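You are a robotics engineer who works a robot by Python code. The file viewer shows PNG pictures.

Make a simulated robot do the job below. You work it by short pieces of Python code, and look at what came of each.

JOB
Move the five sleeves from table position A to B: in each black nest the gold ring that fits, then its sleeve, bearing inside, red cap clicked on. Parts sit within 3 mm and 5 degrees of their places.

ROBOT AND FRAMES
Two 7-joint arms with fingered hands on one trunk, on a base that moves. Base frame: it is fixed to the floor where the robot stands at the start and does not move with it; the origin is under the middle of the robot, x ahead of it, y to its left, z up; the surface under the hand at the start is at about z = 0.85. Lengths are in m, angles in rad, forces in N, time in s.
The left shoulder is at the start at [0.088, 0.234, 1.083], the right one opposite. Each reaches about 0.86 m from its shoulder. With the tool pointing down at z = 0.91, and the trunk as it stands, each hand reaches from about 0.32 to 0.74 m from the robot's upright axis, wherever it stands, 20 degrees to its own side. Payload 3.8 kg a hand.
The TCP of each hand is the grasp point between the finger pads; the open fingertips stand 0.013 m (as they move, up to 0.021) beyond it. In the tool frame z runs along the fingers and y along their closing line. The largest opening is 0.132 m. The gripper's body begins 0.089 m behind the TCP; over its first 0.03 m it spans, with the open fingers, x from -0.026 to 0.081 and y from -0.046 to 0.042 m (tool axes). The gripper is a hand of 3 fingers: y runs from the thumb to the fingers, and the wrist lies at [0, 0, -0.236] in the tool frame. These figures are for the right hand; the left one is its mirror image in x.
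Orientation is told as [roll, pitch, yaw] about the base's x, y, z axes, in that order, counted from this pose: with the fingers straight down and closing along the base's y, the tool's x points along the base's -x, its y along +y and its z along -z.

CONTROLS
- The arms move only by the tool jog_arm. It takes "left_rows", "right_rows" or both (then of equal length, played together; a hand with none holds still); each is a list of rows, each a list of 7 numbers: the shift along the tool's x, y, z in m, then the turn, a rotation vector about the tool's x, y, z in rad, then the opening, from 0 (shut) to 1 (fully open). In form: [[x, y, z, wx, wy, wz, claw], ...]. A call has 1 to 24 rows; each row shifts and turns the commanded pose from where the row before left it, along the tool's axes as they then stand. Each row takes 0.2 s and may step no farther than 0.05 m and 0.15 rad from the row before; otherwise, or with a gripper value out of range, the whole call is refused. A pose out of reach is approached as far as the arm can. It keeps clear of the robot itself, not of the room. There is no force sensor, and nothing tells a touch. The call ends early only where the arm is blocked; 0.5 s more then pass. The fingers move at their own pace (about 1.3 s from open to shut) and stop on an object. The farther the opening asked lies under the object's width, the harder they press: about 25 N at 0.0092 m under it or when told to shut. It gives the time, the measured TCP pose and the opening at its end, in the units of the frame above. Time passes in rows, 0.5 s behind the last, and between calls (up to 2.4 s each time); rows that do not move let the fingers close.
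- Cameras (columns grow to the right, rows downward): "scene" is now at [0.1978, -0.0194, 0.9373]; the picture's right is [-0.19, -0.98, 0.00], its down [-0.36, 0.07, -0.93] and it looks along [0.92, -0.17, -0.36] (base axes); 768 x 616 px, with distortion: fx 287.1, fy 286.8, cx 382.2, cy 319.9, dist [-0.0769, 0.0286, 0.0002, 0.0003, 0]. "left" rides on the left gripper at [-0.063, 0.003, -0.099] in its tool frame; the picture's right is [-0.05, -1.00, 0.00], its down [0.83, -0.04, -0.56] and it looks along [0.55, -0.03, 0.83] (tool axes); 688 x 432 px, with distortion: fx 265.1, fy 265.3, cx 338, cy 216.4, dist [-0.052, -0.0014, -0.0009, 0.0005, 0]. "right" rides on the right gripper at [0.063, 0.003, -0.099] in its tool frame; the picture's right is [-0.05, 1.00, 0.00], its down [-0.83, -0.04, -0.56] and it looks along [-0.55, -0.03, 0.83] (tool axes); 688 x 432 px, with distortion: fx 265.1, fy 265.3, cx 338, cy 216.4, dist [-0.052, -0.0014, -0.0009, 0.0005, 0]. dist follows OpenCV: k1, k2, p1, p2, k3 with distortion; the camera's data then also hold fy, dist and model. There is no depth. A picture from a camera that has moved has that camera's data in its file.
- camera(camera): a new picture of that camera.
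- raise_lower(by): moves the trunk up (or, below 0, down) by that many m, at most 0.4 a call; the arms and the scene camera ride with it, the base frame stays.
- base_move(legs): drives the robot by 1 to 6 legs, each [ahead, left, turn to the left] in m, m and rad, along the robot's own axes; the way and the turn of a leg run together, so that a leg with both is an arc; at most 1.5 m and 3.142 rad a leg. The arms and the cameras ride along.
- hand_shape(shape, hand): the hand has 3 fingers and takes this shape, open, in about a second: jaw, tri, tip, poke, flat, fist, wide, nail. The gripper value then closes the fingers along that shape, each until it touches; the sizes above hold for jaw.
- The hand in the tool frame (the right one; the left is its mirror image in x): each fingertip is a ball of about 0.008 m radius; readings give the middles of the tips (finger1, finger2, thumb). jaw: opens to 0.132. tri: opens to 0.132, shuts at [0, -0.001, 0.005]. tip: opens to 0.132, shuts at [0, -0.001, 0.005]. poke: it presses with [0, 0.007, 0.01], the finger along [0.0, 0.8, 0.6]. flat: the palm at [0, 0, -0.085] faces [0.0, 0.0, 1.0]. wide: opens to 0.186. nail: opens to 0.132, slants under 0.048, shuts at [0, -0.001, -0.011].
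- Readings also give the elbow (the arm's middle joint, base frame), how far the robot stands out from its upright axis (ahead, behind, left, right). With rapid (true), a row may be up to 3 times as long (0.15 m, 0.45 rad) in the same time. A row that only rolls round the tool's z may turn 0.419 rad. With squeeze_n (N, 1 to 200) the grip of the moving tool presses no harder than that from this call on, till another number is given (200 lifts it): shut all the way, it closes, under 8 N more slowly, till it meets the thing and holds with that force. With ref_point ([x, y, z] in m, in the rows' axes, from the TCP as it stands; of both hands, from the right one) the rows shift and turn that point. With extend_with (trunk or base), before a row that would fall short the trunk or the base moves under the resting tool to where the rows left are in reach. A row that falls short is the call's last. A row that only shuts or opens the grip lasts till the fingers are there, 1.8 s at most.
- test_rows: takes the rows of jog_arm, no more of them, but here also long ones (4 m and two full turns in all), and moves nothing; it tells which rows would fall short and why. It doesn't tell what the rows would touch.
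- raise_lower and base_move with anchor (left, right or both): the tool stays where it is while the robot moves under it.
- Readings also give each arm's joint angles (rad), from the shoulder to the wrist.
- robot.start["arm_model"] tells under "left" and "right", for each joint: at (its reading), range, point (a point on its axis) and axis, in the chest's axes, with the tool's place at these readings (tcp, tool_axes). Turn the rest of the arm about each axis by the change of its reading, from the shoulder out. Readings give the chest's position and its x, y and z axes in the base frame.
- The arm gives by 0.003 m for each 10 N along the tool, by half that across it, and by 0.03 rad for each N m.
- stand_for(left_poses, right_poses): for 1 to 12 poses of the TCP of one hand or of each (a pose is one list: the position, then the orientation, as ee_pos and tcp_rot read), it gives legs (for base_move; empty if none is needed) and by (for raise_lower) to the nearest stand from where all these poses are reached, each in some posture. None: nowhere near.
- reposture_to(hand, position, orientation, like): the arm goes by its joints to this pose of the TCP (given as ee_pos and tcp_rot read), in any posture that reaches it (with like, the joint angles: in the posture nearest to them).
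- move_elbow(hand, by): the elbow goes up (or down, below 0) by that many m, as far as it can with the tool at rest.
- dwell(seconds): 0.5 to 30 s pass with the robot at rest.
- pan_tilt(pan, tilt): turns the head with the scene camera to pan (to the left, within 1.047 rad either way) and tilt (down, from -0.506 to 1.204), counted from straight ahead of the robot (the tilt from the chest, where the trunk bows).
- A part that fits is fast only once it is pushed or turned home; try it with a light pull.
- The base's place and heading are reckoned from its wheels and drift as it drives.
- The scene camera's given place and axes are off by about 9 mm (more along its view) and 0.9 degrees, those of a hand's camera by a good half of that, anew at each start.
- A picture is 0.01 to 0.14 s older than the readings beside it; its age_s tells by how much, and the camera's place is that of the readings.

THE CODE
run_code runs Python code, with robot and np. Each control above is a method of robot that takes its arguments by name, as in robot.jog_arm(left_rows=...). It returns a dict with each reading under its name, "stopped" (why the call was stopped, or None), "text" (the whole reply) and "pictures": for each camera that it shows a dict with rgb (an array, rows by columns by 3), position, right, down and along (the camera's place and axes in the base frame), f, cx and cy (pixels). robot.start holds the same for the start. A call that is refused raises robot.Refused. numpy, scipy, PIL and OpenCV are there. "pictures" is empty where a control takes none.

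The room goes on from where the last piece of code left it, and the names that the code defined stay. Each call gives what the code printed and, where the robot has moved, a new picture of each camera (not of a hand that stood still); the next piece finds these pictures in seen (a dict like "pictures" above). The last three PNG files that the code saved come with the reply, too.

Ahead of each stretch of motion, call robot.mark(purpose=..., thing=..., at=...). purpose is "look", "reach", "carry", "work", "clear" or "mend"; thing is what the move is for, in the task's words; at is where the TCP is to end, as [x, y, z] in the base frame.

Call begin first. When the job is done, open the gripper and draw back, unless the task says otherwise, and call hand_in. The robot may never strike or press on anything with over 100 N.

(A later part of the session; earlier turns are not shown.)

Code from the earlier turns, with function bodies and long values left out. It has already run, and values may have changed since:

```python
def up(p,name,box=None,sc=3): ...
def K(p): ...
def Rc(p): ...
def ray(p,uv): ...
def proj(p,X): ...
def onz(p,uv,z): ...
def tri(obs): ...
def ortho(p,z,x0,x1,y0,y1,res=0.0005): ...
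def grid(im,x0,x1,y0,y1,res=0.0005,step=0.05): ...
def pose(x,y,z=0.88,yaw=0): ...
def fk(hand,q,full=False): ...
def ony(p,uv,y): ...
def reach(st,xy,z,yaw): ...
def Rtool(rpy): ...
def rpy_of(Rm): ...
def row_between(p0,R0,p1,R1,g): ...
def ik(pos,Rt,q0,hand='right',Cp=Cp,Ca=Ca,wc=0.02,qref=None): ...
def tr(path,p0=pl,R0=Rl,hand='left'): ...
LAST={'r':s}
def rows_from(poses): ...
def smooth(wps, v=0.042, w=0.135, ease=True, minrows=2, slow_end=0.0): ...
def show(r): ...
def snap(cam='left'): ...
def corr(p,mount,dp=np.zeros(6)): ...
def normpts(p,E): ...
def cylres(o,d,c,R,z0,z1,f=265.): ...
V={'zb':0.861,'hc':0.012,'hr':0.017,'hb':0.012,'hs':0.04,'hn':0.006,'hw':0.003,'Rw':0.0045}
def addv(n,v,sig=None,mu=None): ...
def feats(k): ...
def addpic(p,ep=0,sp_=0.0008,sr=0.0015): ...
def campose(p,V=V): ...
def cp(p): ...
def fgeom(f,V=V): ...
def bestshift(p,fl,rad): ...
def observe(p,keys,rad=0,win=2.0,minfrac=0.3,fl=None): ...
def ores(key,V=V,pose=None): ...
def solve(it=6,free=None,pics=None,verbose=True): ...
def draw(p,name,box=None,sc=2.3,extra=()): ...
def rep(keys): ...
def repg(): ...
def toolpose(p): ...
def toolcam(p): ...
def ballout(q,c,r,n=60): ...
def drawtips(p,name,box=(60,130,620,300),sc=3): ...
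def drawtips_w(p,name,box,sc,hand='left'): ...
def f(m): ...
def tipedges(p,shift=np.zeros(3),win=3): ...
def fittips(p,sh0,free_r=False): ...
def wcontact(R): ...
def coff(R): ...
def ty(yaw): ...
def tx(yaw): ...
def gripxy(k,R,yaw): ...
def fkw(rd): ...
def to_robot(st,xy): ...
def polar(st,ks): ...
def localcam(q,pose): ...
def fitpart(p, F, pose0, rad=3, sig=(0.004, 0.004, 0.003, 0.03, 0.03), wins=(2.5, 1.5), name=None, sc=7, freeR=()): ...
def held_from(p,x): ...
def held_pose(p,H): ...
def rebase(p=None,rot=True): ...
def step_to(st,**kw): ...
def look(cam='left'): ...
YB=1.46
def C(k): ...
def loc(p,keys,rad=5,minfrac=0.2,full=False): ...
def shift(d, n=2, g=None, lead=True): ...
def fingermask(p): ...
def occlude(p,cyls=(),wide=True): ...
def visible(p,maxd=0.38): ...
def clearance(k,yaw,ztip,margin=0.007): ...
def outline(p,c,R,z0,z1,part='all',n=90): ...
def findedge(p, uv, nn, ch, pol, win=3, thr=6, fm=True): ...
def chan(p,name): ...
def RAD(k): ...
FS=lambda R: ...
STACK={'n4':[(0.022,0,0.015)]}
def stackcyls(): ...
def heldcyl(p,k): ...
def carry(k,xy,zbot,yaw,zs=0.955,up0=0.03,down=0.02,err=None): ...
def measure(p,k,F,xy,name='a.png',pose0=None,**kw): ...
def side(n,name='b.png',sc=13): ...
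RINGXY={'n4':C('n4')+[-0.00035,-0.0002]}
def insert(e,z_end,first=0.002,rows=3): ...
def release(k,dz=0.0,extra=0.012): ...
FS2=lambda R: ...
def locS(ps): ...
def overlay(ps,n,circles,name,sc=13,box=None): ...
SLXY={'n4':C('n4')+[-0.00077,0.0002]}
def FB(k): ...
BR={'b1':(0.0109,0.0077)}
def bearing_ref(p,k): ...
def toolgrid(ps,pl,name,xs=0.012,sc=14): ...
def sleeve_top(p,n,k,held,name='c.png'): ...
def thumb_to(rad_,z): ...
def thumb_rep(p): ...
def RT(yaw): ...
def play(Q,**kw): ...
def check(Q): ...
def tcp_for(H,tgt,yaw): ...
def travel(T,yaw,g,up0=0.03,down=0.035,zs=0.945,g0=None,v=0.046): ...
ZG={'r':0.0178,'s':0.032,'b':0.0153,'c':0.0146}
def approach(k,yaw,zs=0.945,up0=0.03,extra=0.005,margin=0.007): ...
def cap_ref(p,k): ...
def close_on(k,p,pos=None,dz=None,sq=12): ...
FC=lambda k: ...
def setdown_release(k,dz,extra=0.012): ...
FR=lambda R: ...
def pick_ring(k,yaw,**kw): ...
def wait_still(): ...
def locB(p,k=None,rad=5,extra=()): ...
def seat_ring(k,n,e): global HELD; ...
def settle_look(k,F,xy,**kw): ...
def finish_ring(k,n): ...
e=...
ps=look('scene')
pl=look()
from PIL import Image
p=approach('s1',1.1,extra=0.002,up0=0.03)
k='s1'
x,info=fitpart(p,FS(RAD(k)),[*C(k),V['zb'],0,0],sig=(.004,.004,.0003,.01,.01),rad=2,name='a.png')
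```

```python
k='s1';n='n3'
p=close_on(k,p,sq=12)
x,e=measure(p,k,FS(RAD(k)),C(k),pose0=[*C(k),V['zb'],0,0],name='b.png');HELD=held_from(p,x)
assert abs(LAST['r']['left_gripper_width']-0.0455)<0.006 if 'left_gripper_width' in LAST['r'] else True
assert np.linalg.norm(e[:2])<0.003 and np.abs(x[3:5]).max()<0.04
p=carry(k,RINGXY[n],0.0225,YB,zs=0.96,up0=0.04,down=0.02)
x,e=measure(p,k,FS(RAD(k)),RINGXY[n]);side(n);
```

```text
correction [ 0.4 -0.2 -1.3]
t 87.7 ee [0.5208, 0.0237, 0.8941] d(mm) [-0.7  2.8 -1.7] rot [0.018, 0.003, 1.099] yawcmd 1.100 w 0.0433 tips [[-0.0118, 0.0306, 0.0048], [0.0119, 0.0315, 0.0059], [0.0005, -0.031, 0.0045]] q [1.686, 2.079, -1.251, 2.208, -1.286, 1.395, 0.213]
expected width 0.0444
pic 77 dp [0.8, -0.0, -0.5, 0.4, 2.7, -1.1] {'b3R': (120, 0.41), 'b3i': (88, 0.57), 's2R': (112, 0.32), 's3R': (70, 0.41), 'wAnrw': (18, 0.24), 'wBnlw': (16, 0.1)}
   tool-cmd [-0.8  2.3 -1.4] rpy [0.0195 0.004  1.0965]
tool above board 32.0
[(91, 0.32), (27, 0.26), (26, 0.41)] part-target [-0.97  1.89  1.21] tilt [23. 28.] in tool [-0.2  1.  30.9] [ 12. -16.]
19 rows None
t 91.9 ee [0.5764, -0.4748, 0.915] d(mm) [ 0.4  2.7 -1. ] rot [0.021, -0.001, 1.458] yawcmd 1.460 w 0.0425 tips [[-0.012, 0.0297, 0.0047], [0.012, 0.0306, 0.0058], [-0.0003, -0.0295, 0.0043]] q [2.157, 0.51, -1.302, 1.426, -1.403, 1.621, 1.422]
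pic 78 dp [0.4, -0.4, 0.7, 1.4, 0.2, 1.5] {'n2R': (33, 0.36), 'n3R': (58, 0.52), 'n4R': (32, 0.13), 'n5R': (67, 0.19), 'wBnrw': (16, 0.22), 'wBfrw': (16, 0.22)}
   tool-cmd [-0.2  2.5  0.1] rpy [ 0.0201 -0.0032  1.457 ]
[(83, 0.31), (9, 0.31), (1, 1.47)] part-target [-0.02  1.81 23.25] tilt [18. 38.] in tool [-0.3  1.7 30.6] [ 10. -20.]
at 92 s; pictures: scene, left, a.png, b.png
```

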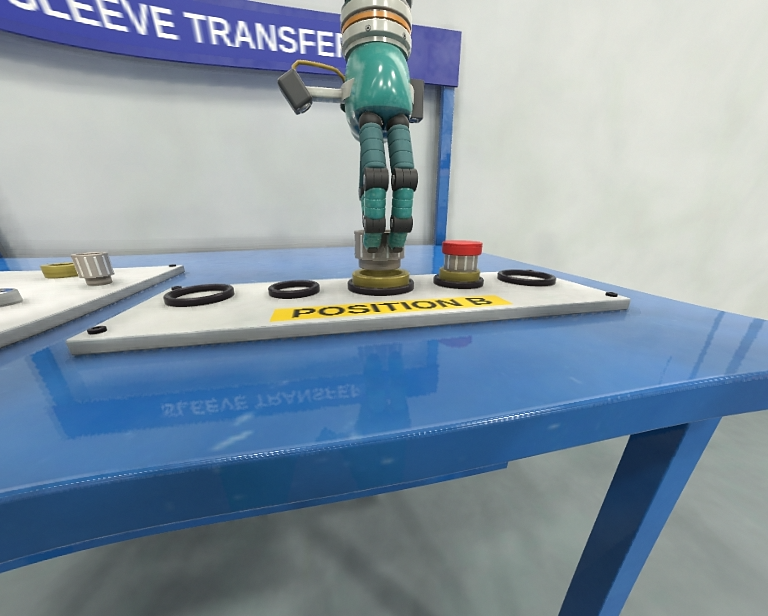

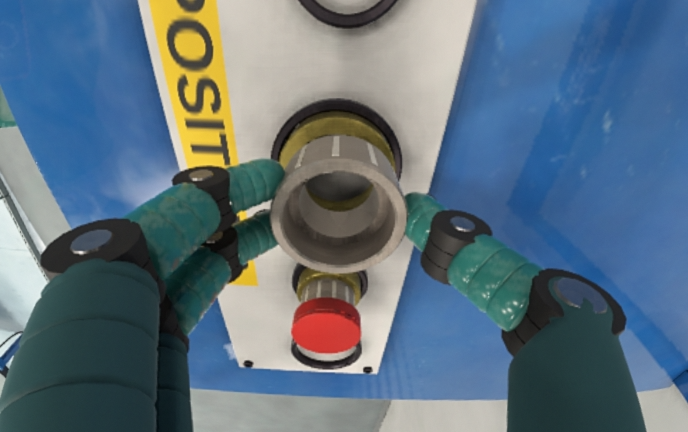

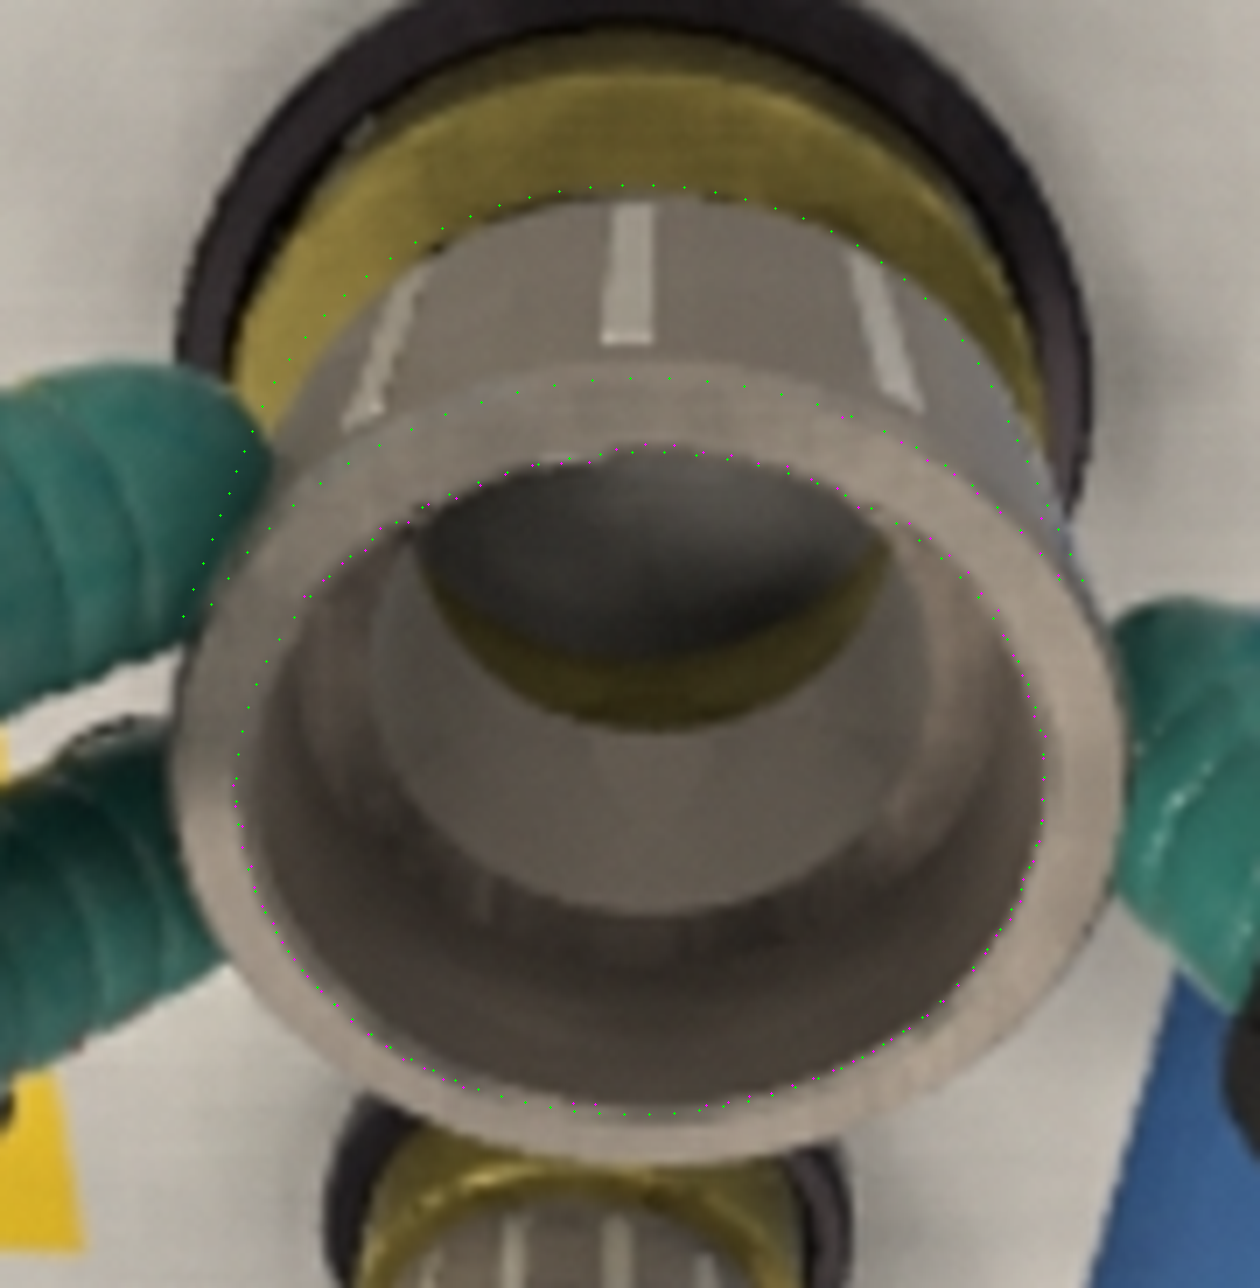

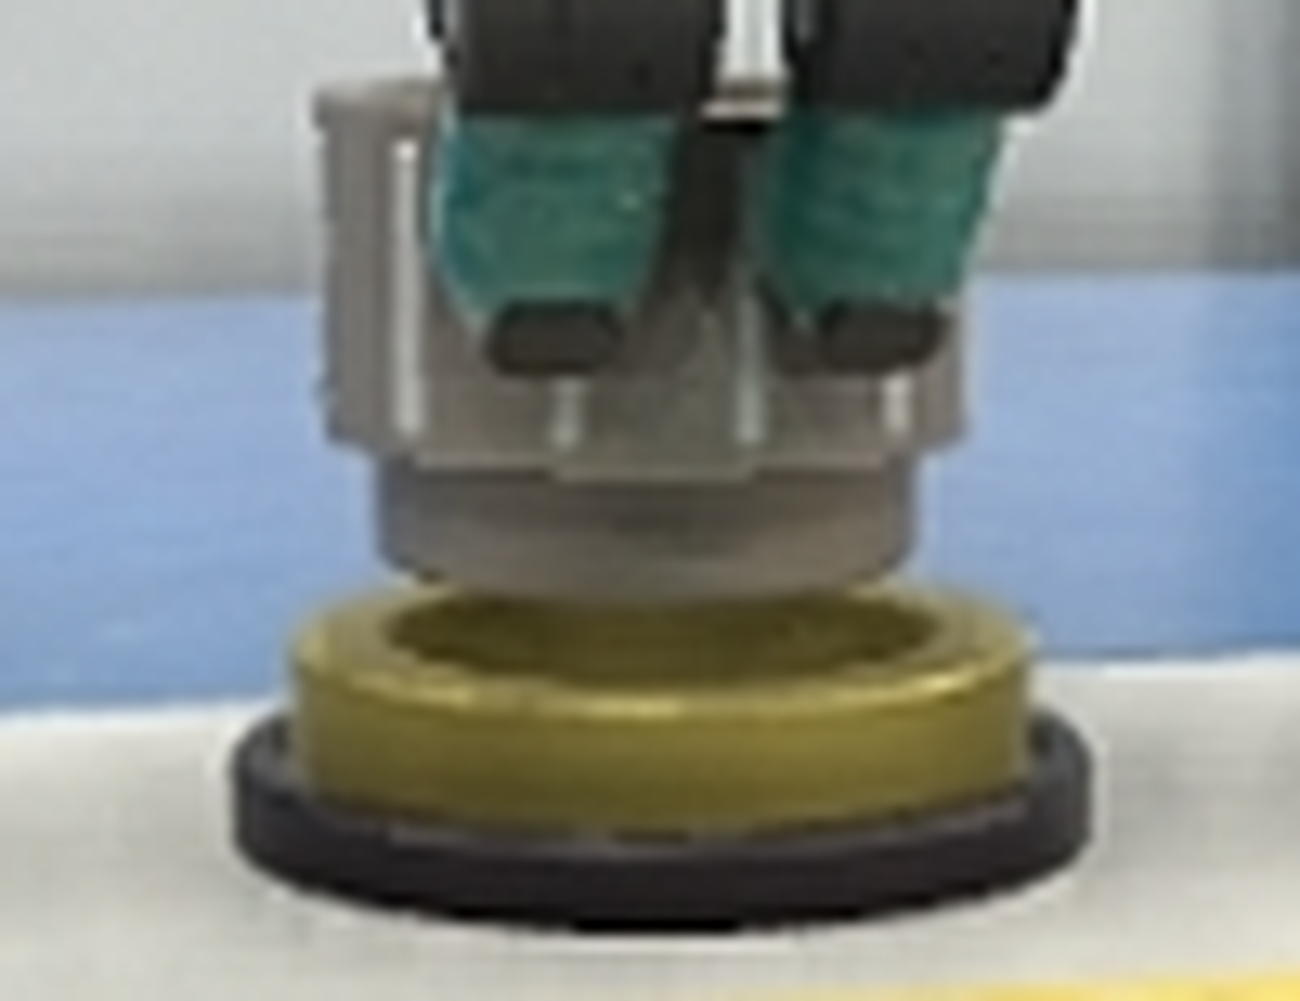

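```python
x0=np.r_[x[:2]+0.035*np.array([x[4],-x[3]]),x[2],0,0]
x,e=measure(p,k,FS2(RAD(k)),RINGXY[n],pose0=x0,wins=(3.5,2.5,1.5),sig=(.004,.004,.003,.06,.06))
```

```text
[(81, 0.3), (10, 0.3), (29, 0.22)] part-target [ 1.62  0.99 21.79] tilt [11. -2.] in tool [ 0.4 -0.  32. ] [ 8. 21.]
at 92 s; pictures: a.png
```

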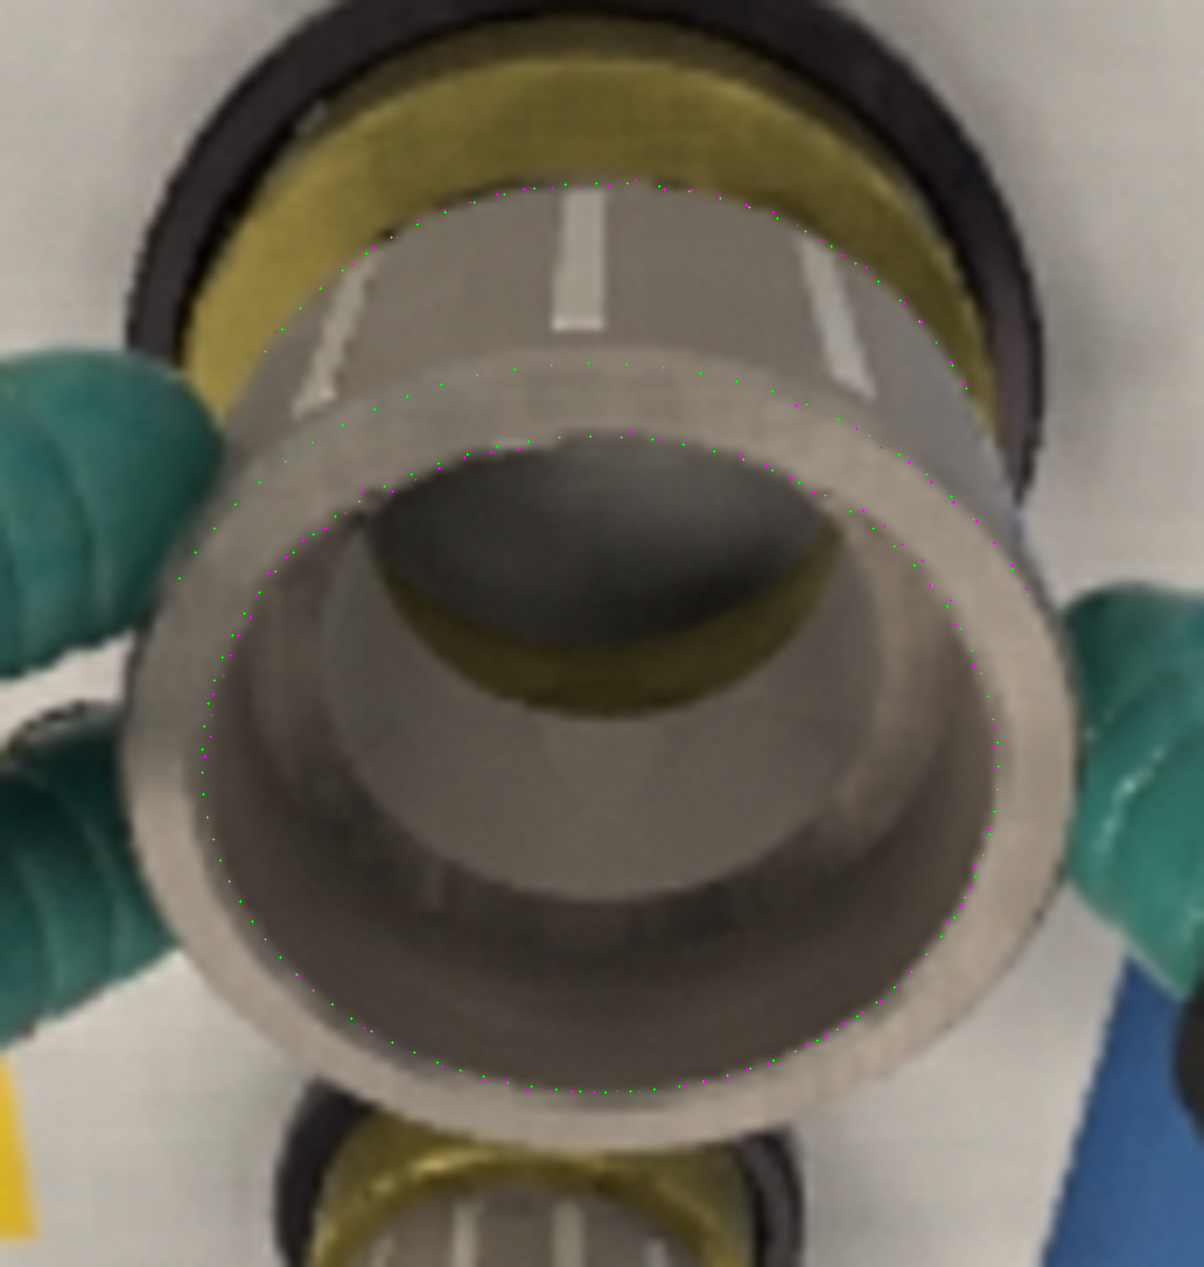

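```python
HELD=held_from(p,x)
r=insert(e,0.0055,first=0.002,rows=3)
p=look();locB(p,k);x,e=measure(p,k,FS2(RAD(k)),RINGXY[n],wins=(3.5,2.5,1.5));side(n);
```

```text
t 93.2 ee [0.574, -0.4771, 0.8995] d(mm) [-0.4  1.4 -0.2] rot [0.021, 0.001, 1.458] yawcmd 1.460 w 0.0429 tips [[-0.012, 0.0297, 0.0047], [0.012, 0.0306, 0.0058], [-0.0003, -0.0295, 0.0043]] q [2.135, 0.501, -1.316, 1.438, -1.424, 1.597, 1.433]
pic 80 dp [0.2, -0.8, 0.6, 2.2, -1.0, 0.6] {'n2R': (26, 0.36), 'n3R': (55, 0.41), 'n4R': (51, 0.15), 'n5R': (62, 0.17), 'wBnrw': (17, 0.11), 'wBfrw': (17, 0.1)}
   tool-cmd [-0.5  1.9  0.6] rpy [ 0.0207 -0.0027  1.4577]
[(76, 0.2), (10, 0.2), (25, 0.36)] part-target [-0.76 -1.06  6.14] tilt [ 2. 11.] in tool [ 0.8  0.3 31.8] [-2.  9.]
at 93 s; pictures: scene, left, a.png, b.png
```

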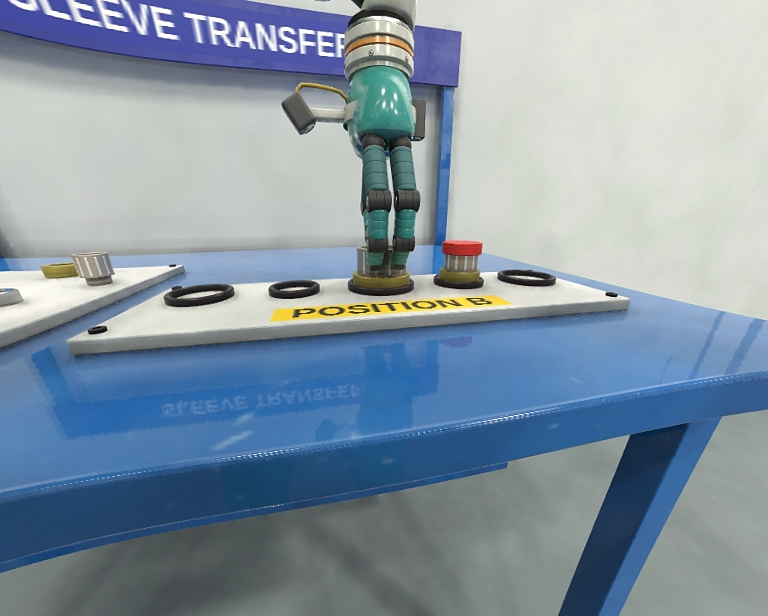

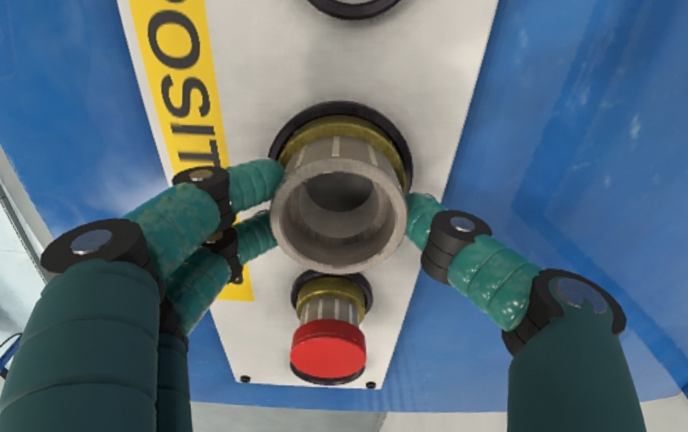

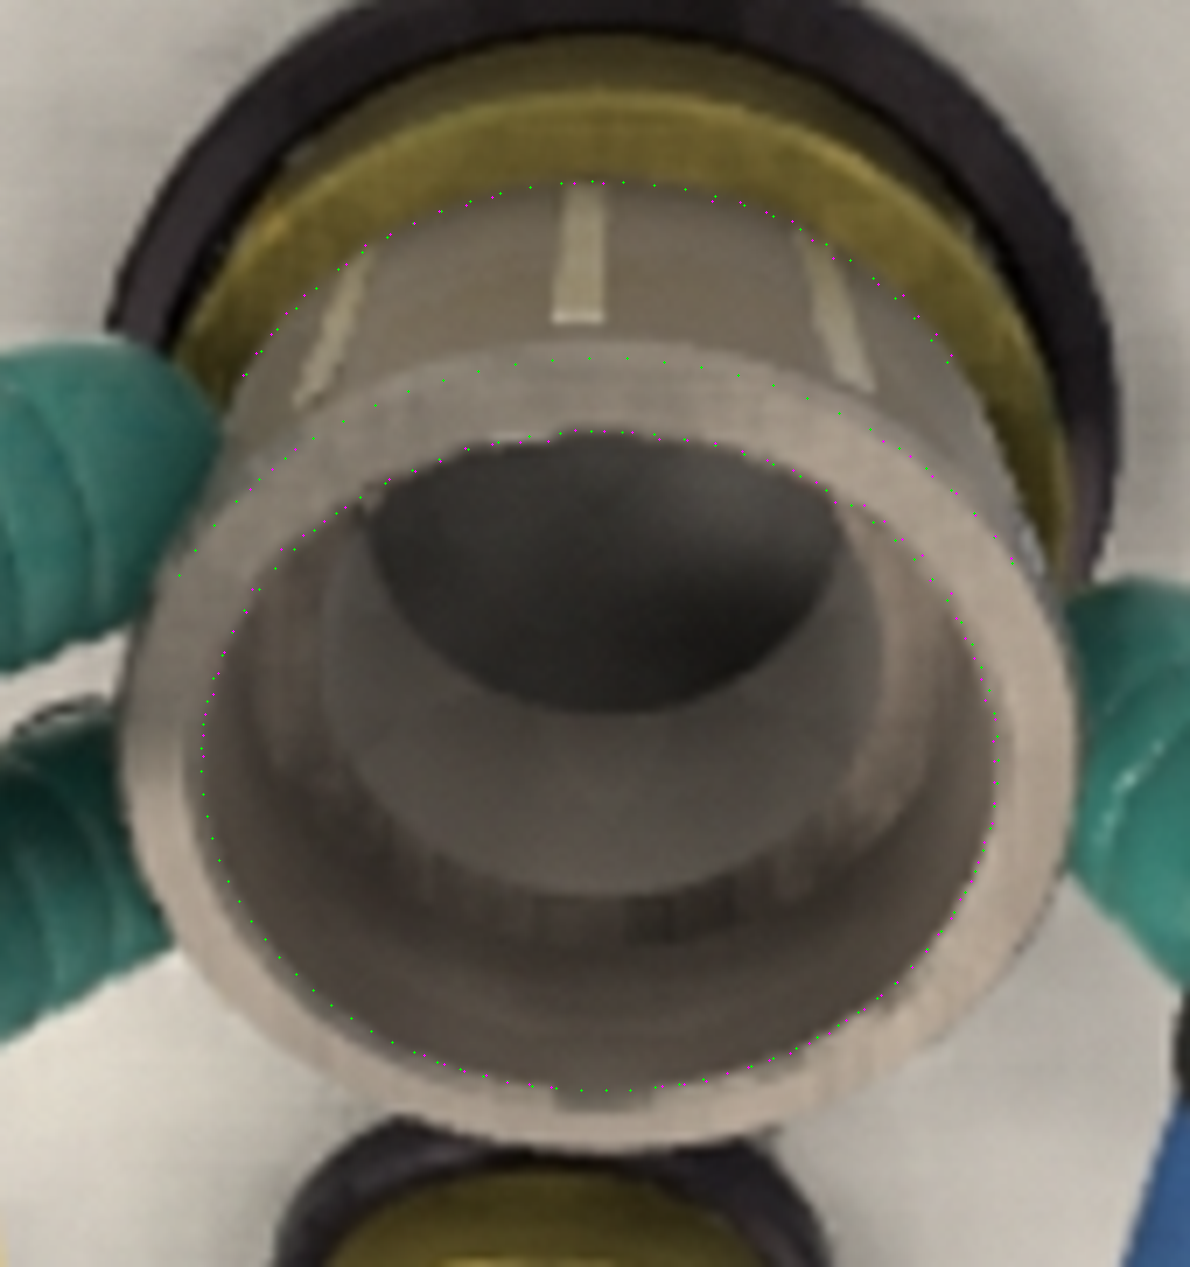

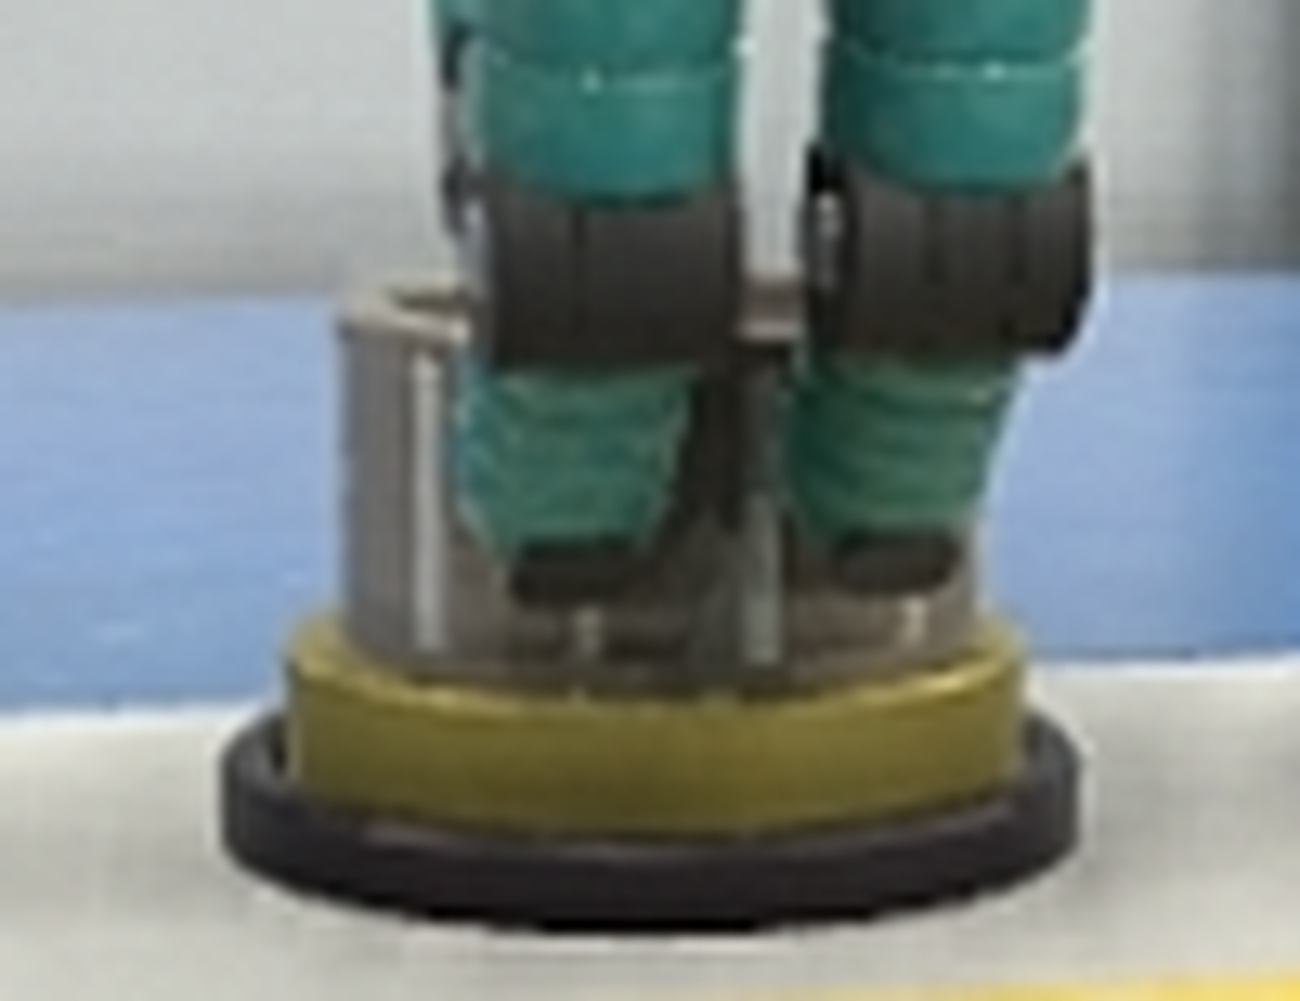

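```python
p=release(k);STACK[n].append((RAD(k),0.015,0.040));p=look();locB(p)
x,e=measure(p,k,FS2(RAD(k)),C(n),pose0=[*C(n),V['zb']+0.006,0,0],wins=(3.5,2.5,1.5));SLXY[n]=x[:2]+0.035*np.array([x[4],-x[3]]);print((SLXY[n]-C(n))*1e3);side(n);pS=p
up(p,'c.png',(250,90,430,290),7)
```

```text
t 94.3 ee [0.5747, -0.4764, 0.8983] d(mm) [ 0.3  2.1 -1.4] rot [0.024, 0.0, 1.456] yawcmd 1.460 w 0.0617 tips [[-0.0128, 0.0394, 0.0055], [0.012, 0.039, 0.0052], [0.0005, -0.04, 0.0045]] q [2.135, 0.501, -1.316, 1.438, -1.424, 1.597, 1.433]
pic 83 dp [-0.5, 0.1, 0.3, 1.4, 0.6, 0.3] {'n2R': (25, 0.31), 'n3R': (67, 0.43), 'n4R': (52, 0.14), 'n5R': (64, 0.26), 'wBnrw': (17, 0.14), 'wBfrw': (17, 0.13)}
   tool-cmd [-0.6  1.8 -0.3] rpy [ 0.0216 -0.0034  1.4568]
[(66, 0.15), (23, 0.4), (27, 0.51)] part-target [ 0.38 -1.39  6.36] tilt [-32. -16.] in tool [ 1.2 -0.7 30.7] [-34.  41.]
[-0.164  -0.2579]
at 94 s; pictures: scene, left, a.png, b.png, c.png
```

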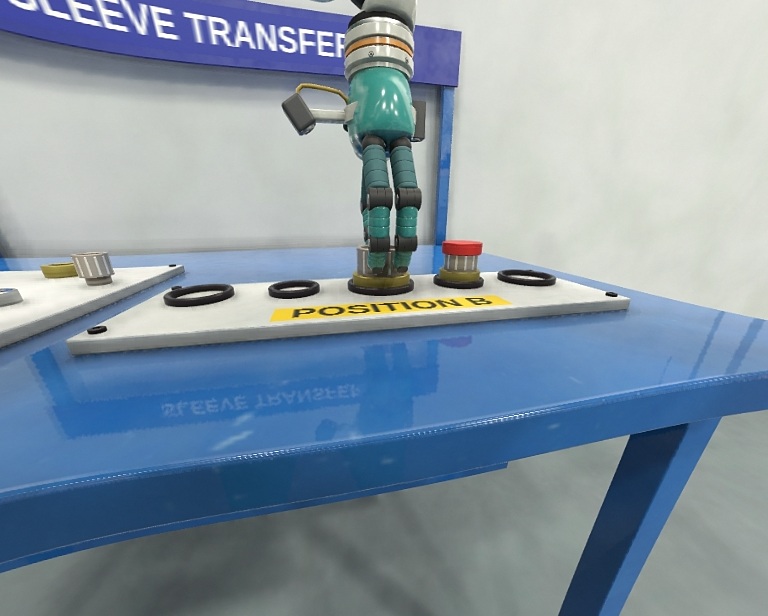

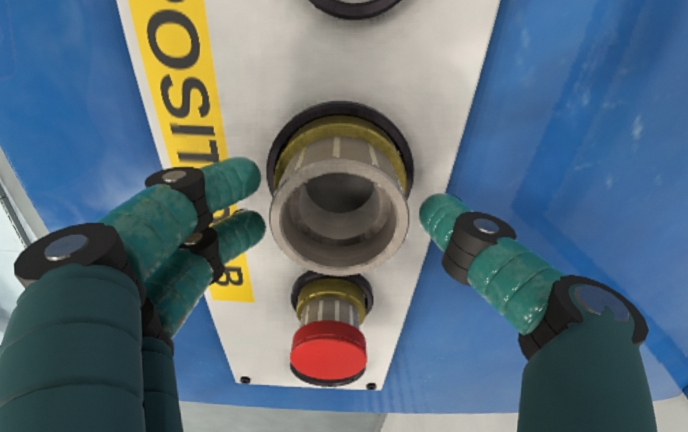

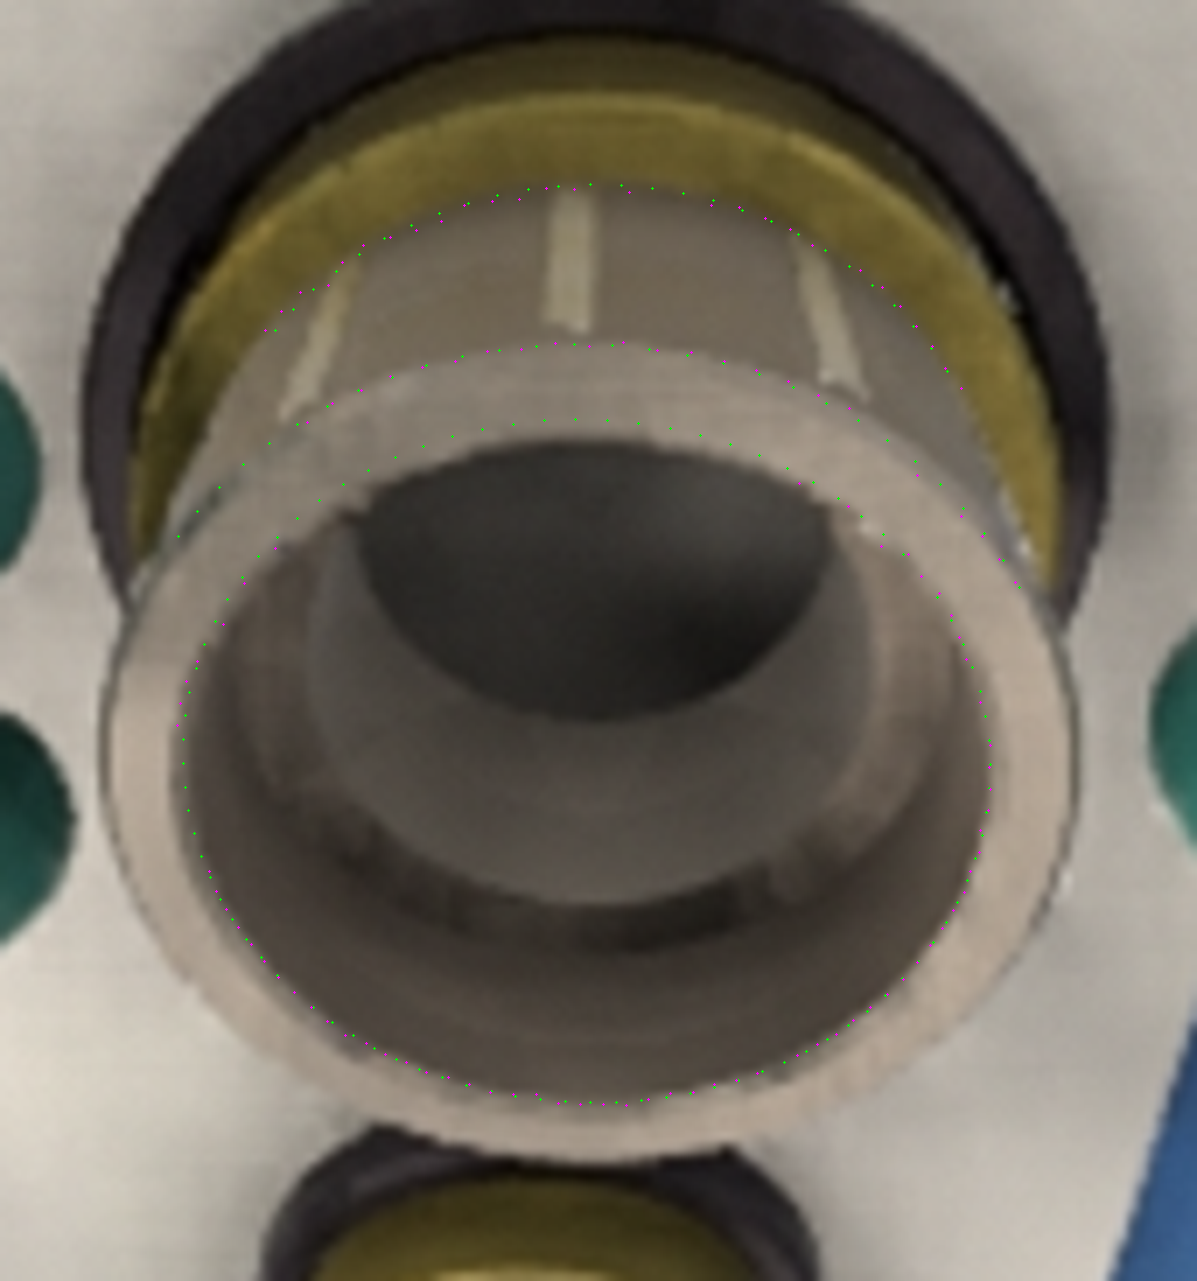

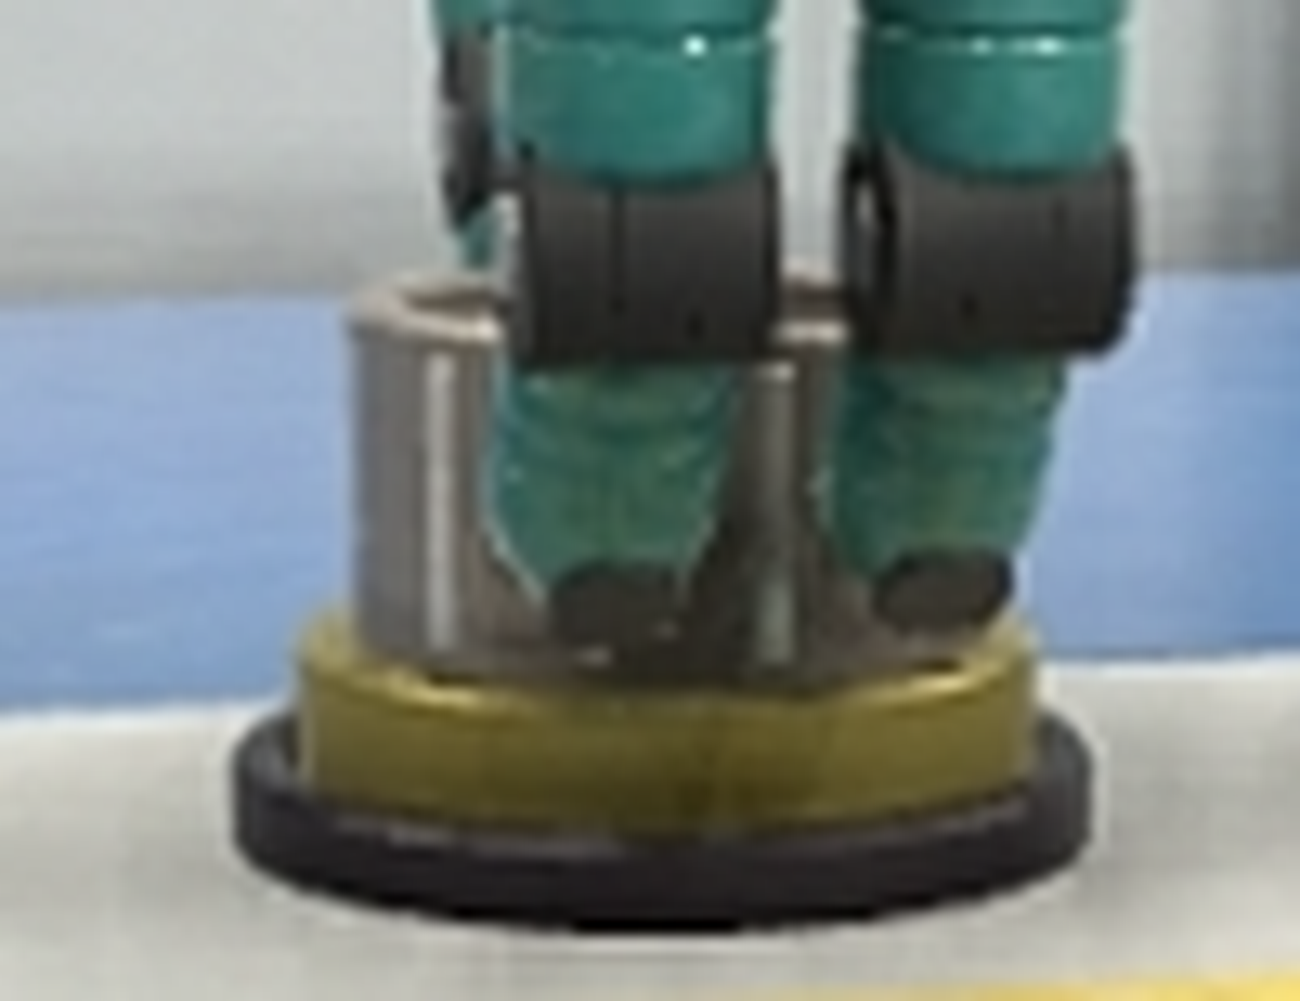

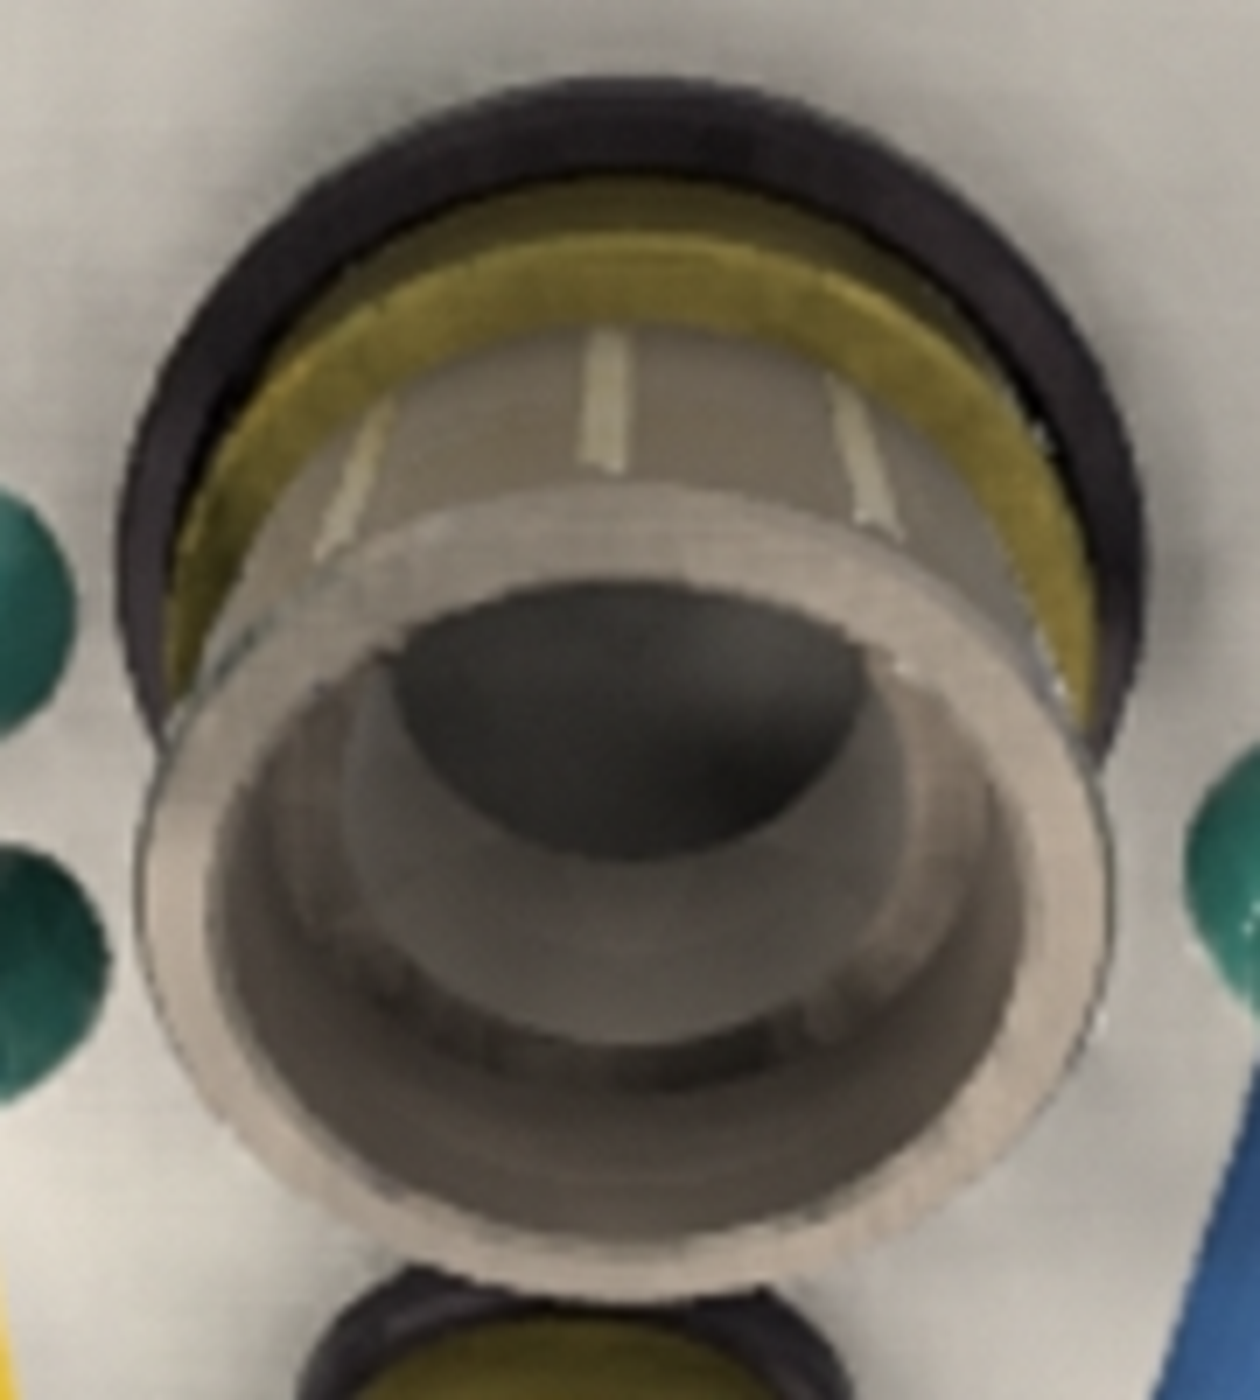

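```python
FS3=lambda R:[(R-0.0044,0.0348,0.0348,'dark',1,'all'),(R+0.0002,0.0348,0.0348,'lum',1,'near'),(R,0.0100,0.034,'gold',-1,'near')]
R=RAD(k)
for F,fr,sg in ((FS3(R)[:1],(),.003),(FS3(R)[:1],(0,),.0001),(FS3(R),(1,),.003),(FS3(R),(0,1,2),.0001)):
    x,info=fitpart(pS,F,[*C(n),V['zb']+0.0062,0,0],sig=(.004,.004,sg,.0005,.0005),wins=(3.5,2.5,1.5),freeR=fr,name='a.png')
    print(((x[:3]-[*C(n),V['zb']])*1e3).round(2),(x[5:]*1e3).round(2),info,R)
x,info=fitpart(pS,[(RAD('r3'),0,0.015,'gold',1,'near')],[*C(n),V['zb'],0,0],sig=(.004,.004,.0001,.0005,.0005),name='b.png');print(((x[:3]-[*C(n),V['zb']])*1e3).round(2),info)
print({a:round(V[a]*1e3,2) for a in V if a.startswith('n3') or a.startswith('n2') or a.startswith('n4')})
```

```text
[ 0.01 -0.97  6.13] [] [(85, 0.16)] 0.025300000000000003
[ 0.01 -0.93  6.2 ] [20.88] [(85, 0.16)] 0.025300000000000003
[ 0.02 -0.92  6.19] [25.41] [(86, 0.17), (22, 0.14), (27, 0.64)] 0.025300000000000003
[ 0.01 -0.95  6.19] [20.88 25.43 25.49] [(84, 0.16), (22, 0.13), (24, 0.3)] 0.025300000000000003
[0.24 0.47 0.01] [(21, 0.36)]
{'n2.x': np.float64(582.7), 'n2.y': np.float64(-388.69), 'n2.R': np.float64(24.45), 'n3.x': np.float64(573.26), 'n3.y': np.float64(-476.36), 'n3.R': np.float64(34.59), 'n4.x': np.float64(563.69), 'n4.y': np.float64(-563.45), 'n4.R': np.float64(27.11)}
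at 94 s; pictures: a.png, b.png
```

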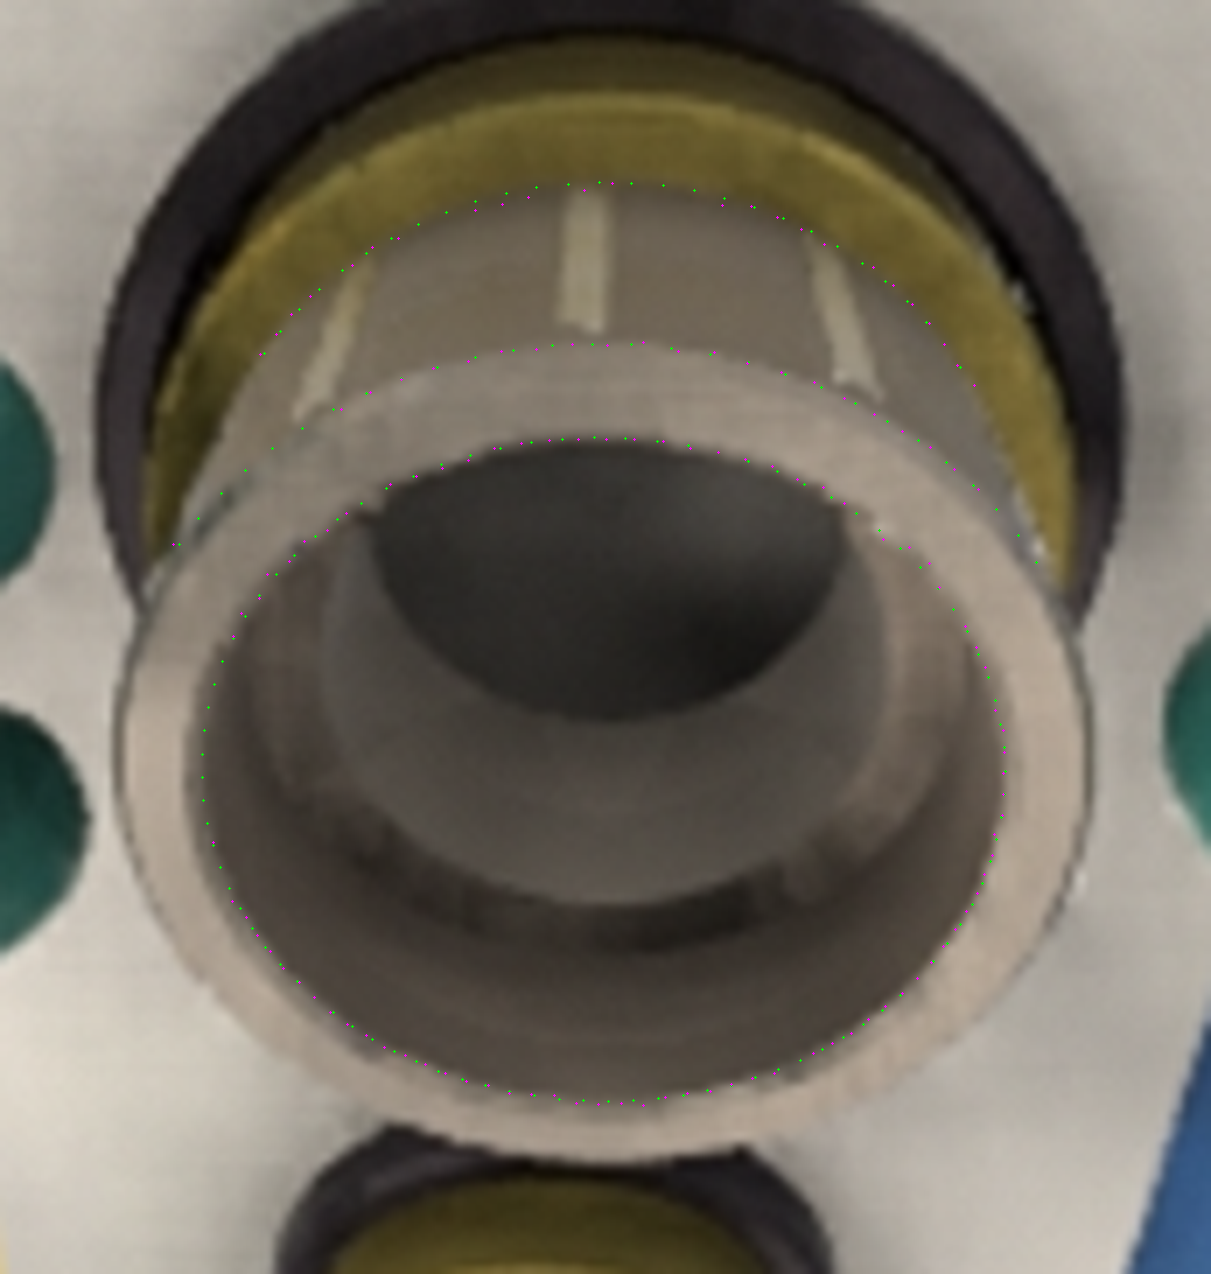

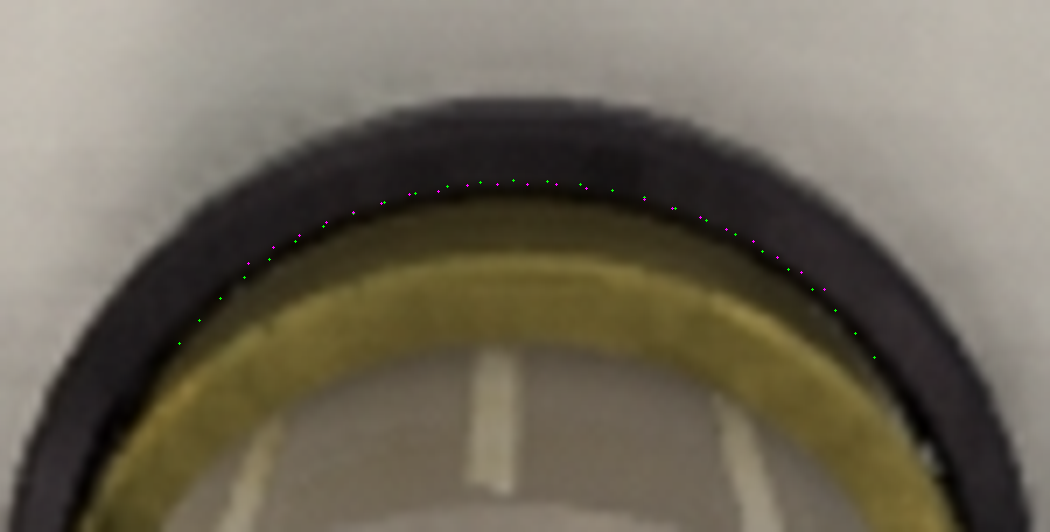

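```python
SLXY['n3']=C('n3')+np.array([0.00001,-0.00094])
FS3=lambda R:[(R-0.0044,0.0348,0.0348,'dark',1,'all'),(R+0.0001,0.0348,0.0348,'lum',1,'near'),(R+0.0002,0.0100,0.034,'gold',-1,'near')]
k='b3'
print([(y,clearance(k,y,ZG['b']-0.0044)) for y in (1.1,1.3,1.46,1.6,1.8,2.0)])
print(V['b3.R'],V['b3.Ri'],feats('b3'),BR)
```

```text
[(1.1, (0.0114, 's3')), (1.3, (0.0214, 's3')), (1.46, (0.0277, 's3')), (1.6, (0.026, 'r1')), (1.8, (0.0178, 'r1')), (2.0, (0.0123, 'r1'))]
0.017439088619216652 0.012523977667414614 [('b3', 'b3.R', ('zb', 'hb'), ('zb', 'hb'), 'blue', 1, 'all'), ('b3', 'b3.Ri', ('zb', 'hb'), ('zb', 'hb'), 'blue', -1, 'all')] {'b1': (np.float64(0.010957828653712625), np.float64(0.007942728718126691))}
at 94 s; pictures: none, as the robot has not moved
```

```python
k='b3';BR[k]=(0.01745,0.0125)
p=approach(k,1.46,up0=0.035,extra=0.0005)
x=bearing_ref(p,k);xb=x.copy()
x_,info=fitpart(p,FB(k),x[:5],name='a.png',sc=9)
```

```text
clearance (0.0277, 's3')
17 rows None
t 97.9 ee [0.6147, -0.0199, 0.877] d(mm) [-0.1  1.1 -1.8] rot [0.024, 0.0, 1.456] yawcmd 1.460 w 0.0541 tips [[-0.0122, 0.0351, 0.0045], [0.0124, 0.0365, 0.0058], [0.0006, -0.0357, 0.0038]] q [1.707, 1.726, -1.229, 1.915, -1.37, 1.477, 0.634]
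pic 85 dp [0.4, 0.3, 1.1, -1.9, 1.7, -6.4] {'r1R': (61, 0.6), 'r4R': (60, 0.42), 'c4R': (107, 0.65), 'b3R': (63, 0.93), 'b3i': (75, 0.71), 'b4R': (80, 0.27), 'b4i': (14, 0.75), 's3R': (30, 0.69), 's4R': (29, 0.31)}
   tool-cmd [-0.3  2.4 -1.3] rpy [0.023  0.0008 1.4506]
part in tool [ 1.7  0.3 15.2] tool above board 15.2
bearing [613.96 -19.31 862.32  -0.     0.06  17.45  12.66] [(100, 0.11), (100, 0.12)]
at 98 s; pictures: scene, left, a.png
```

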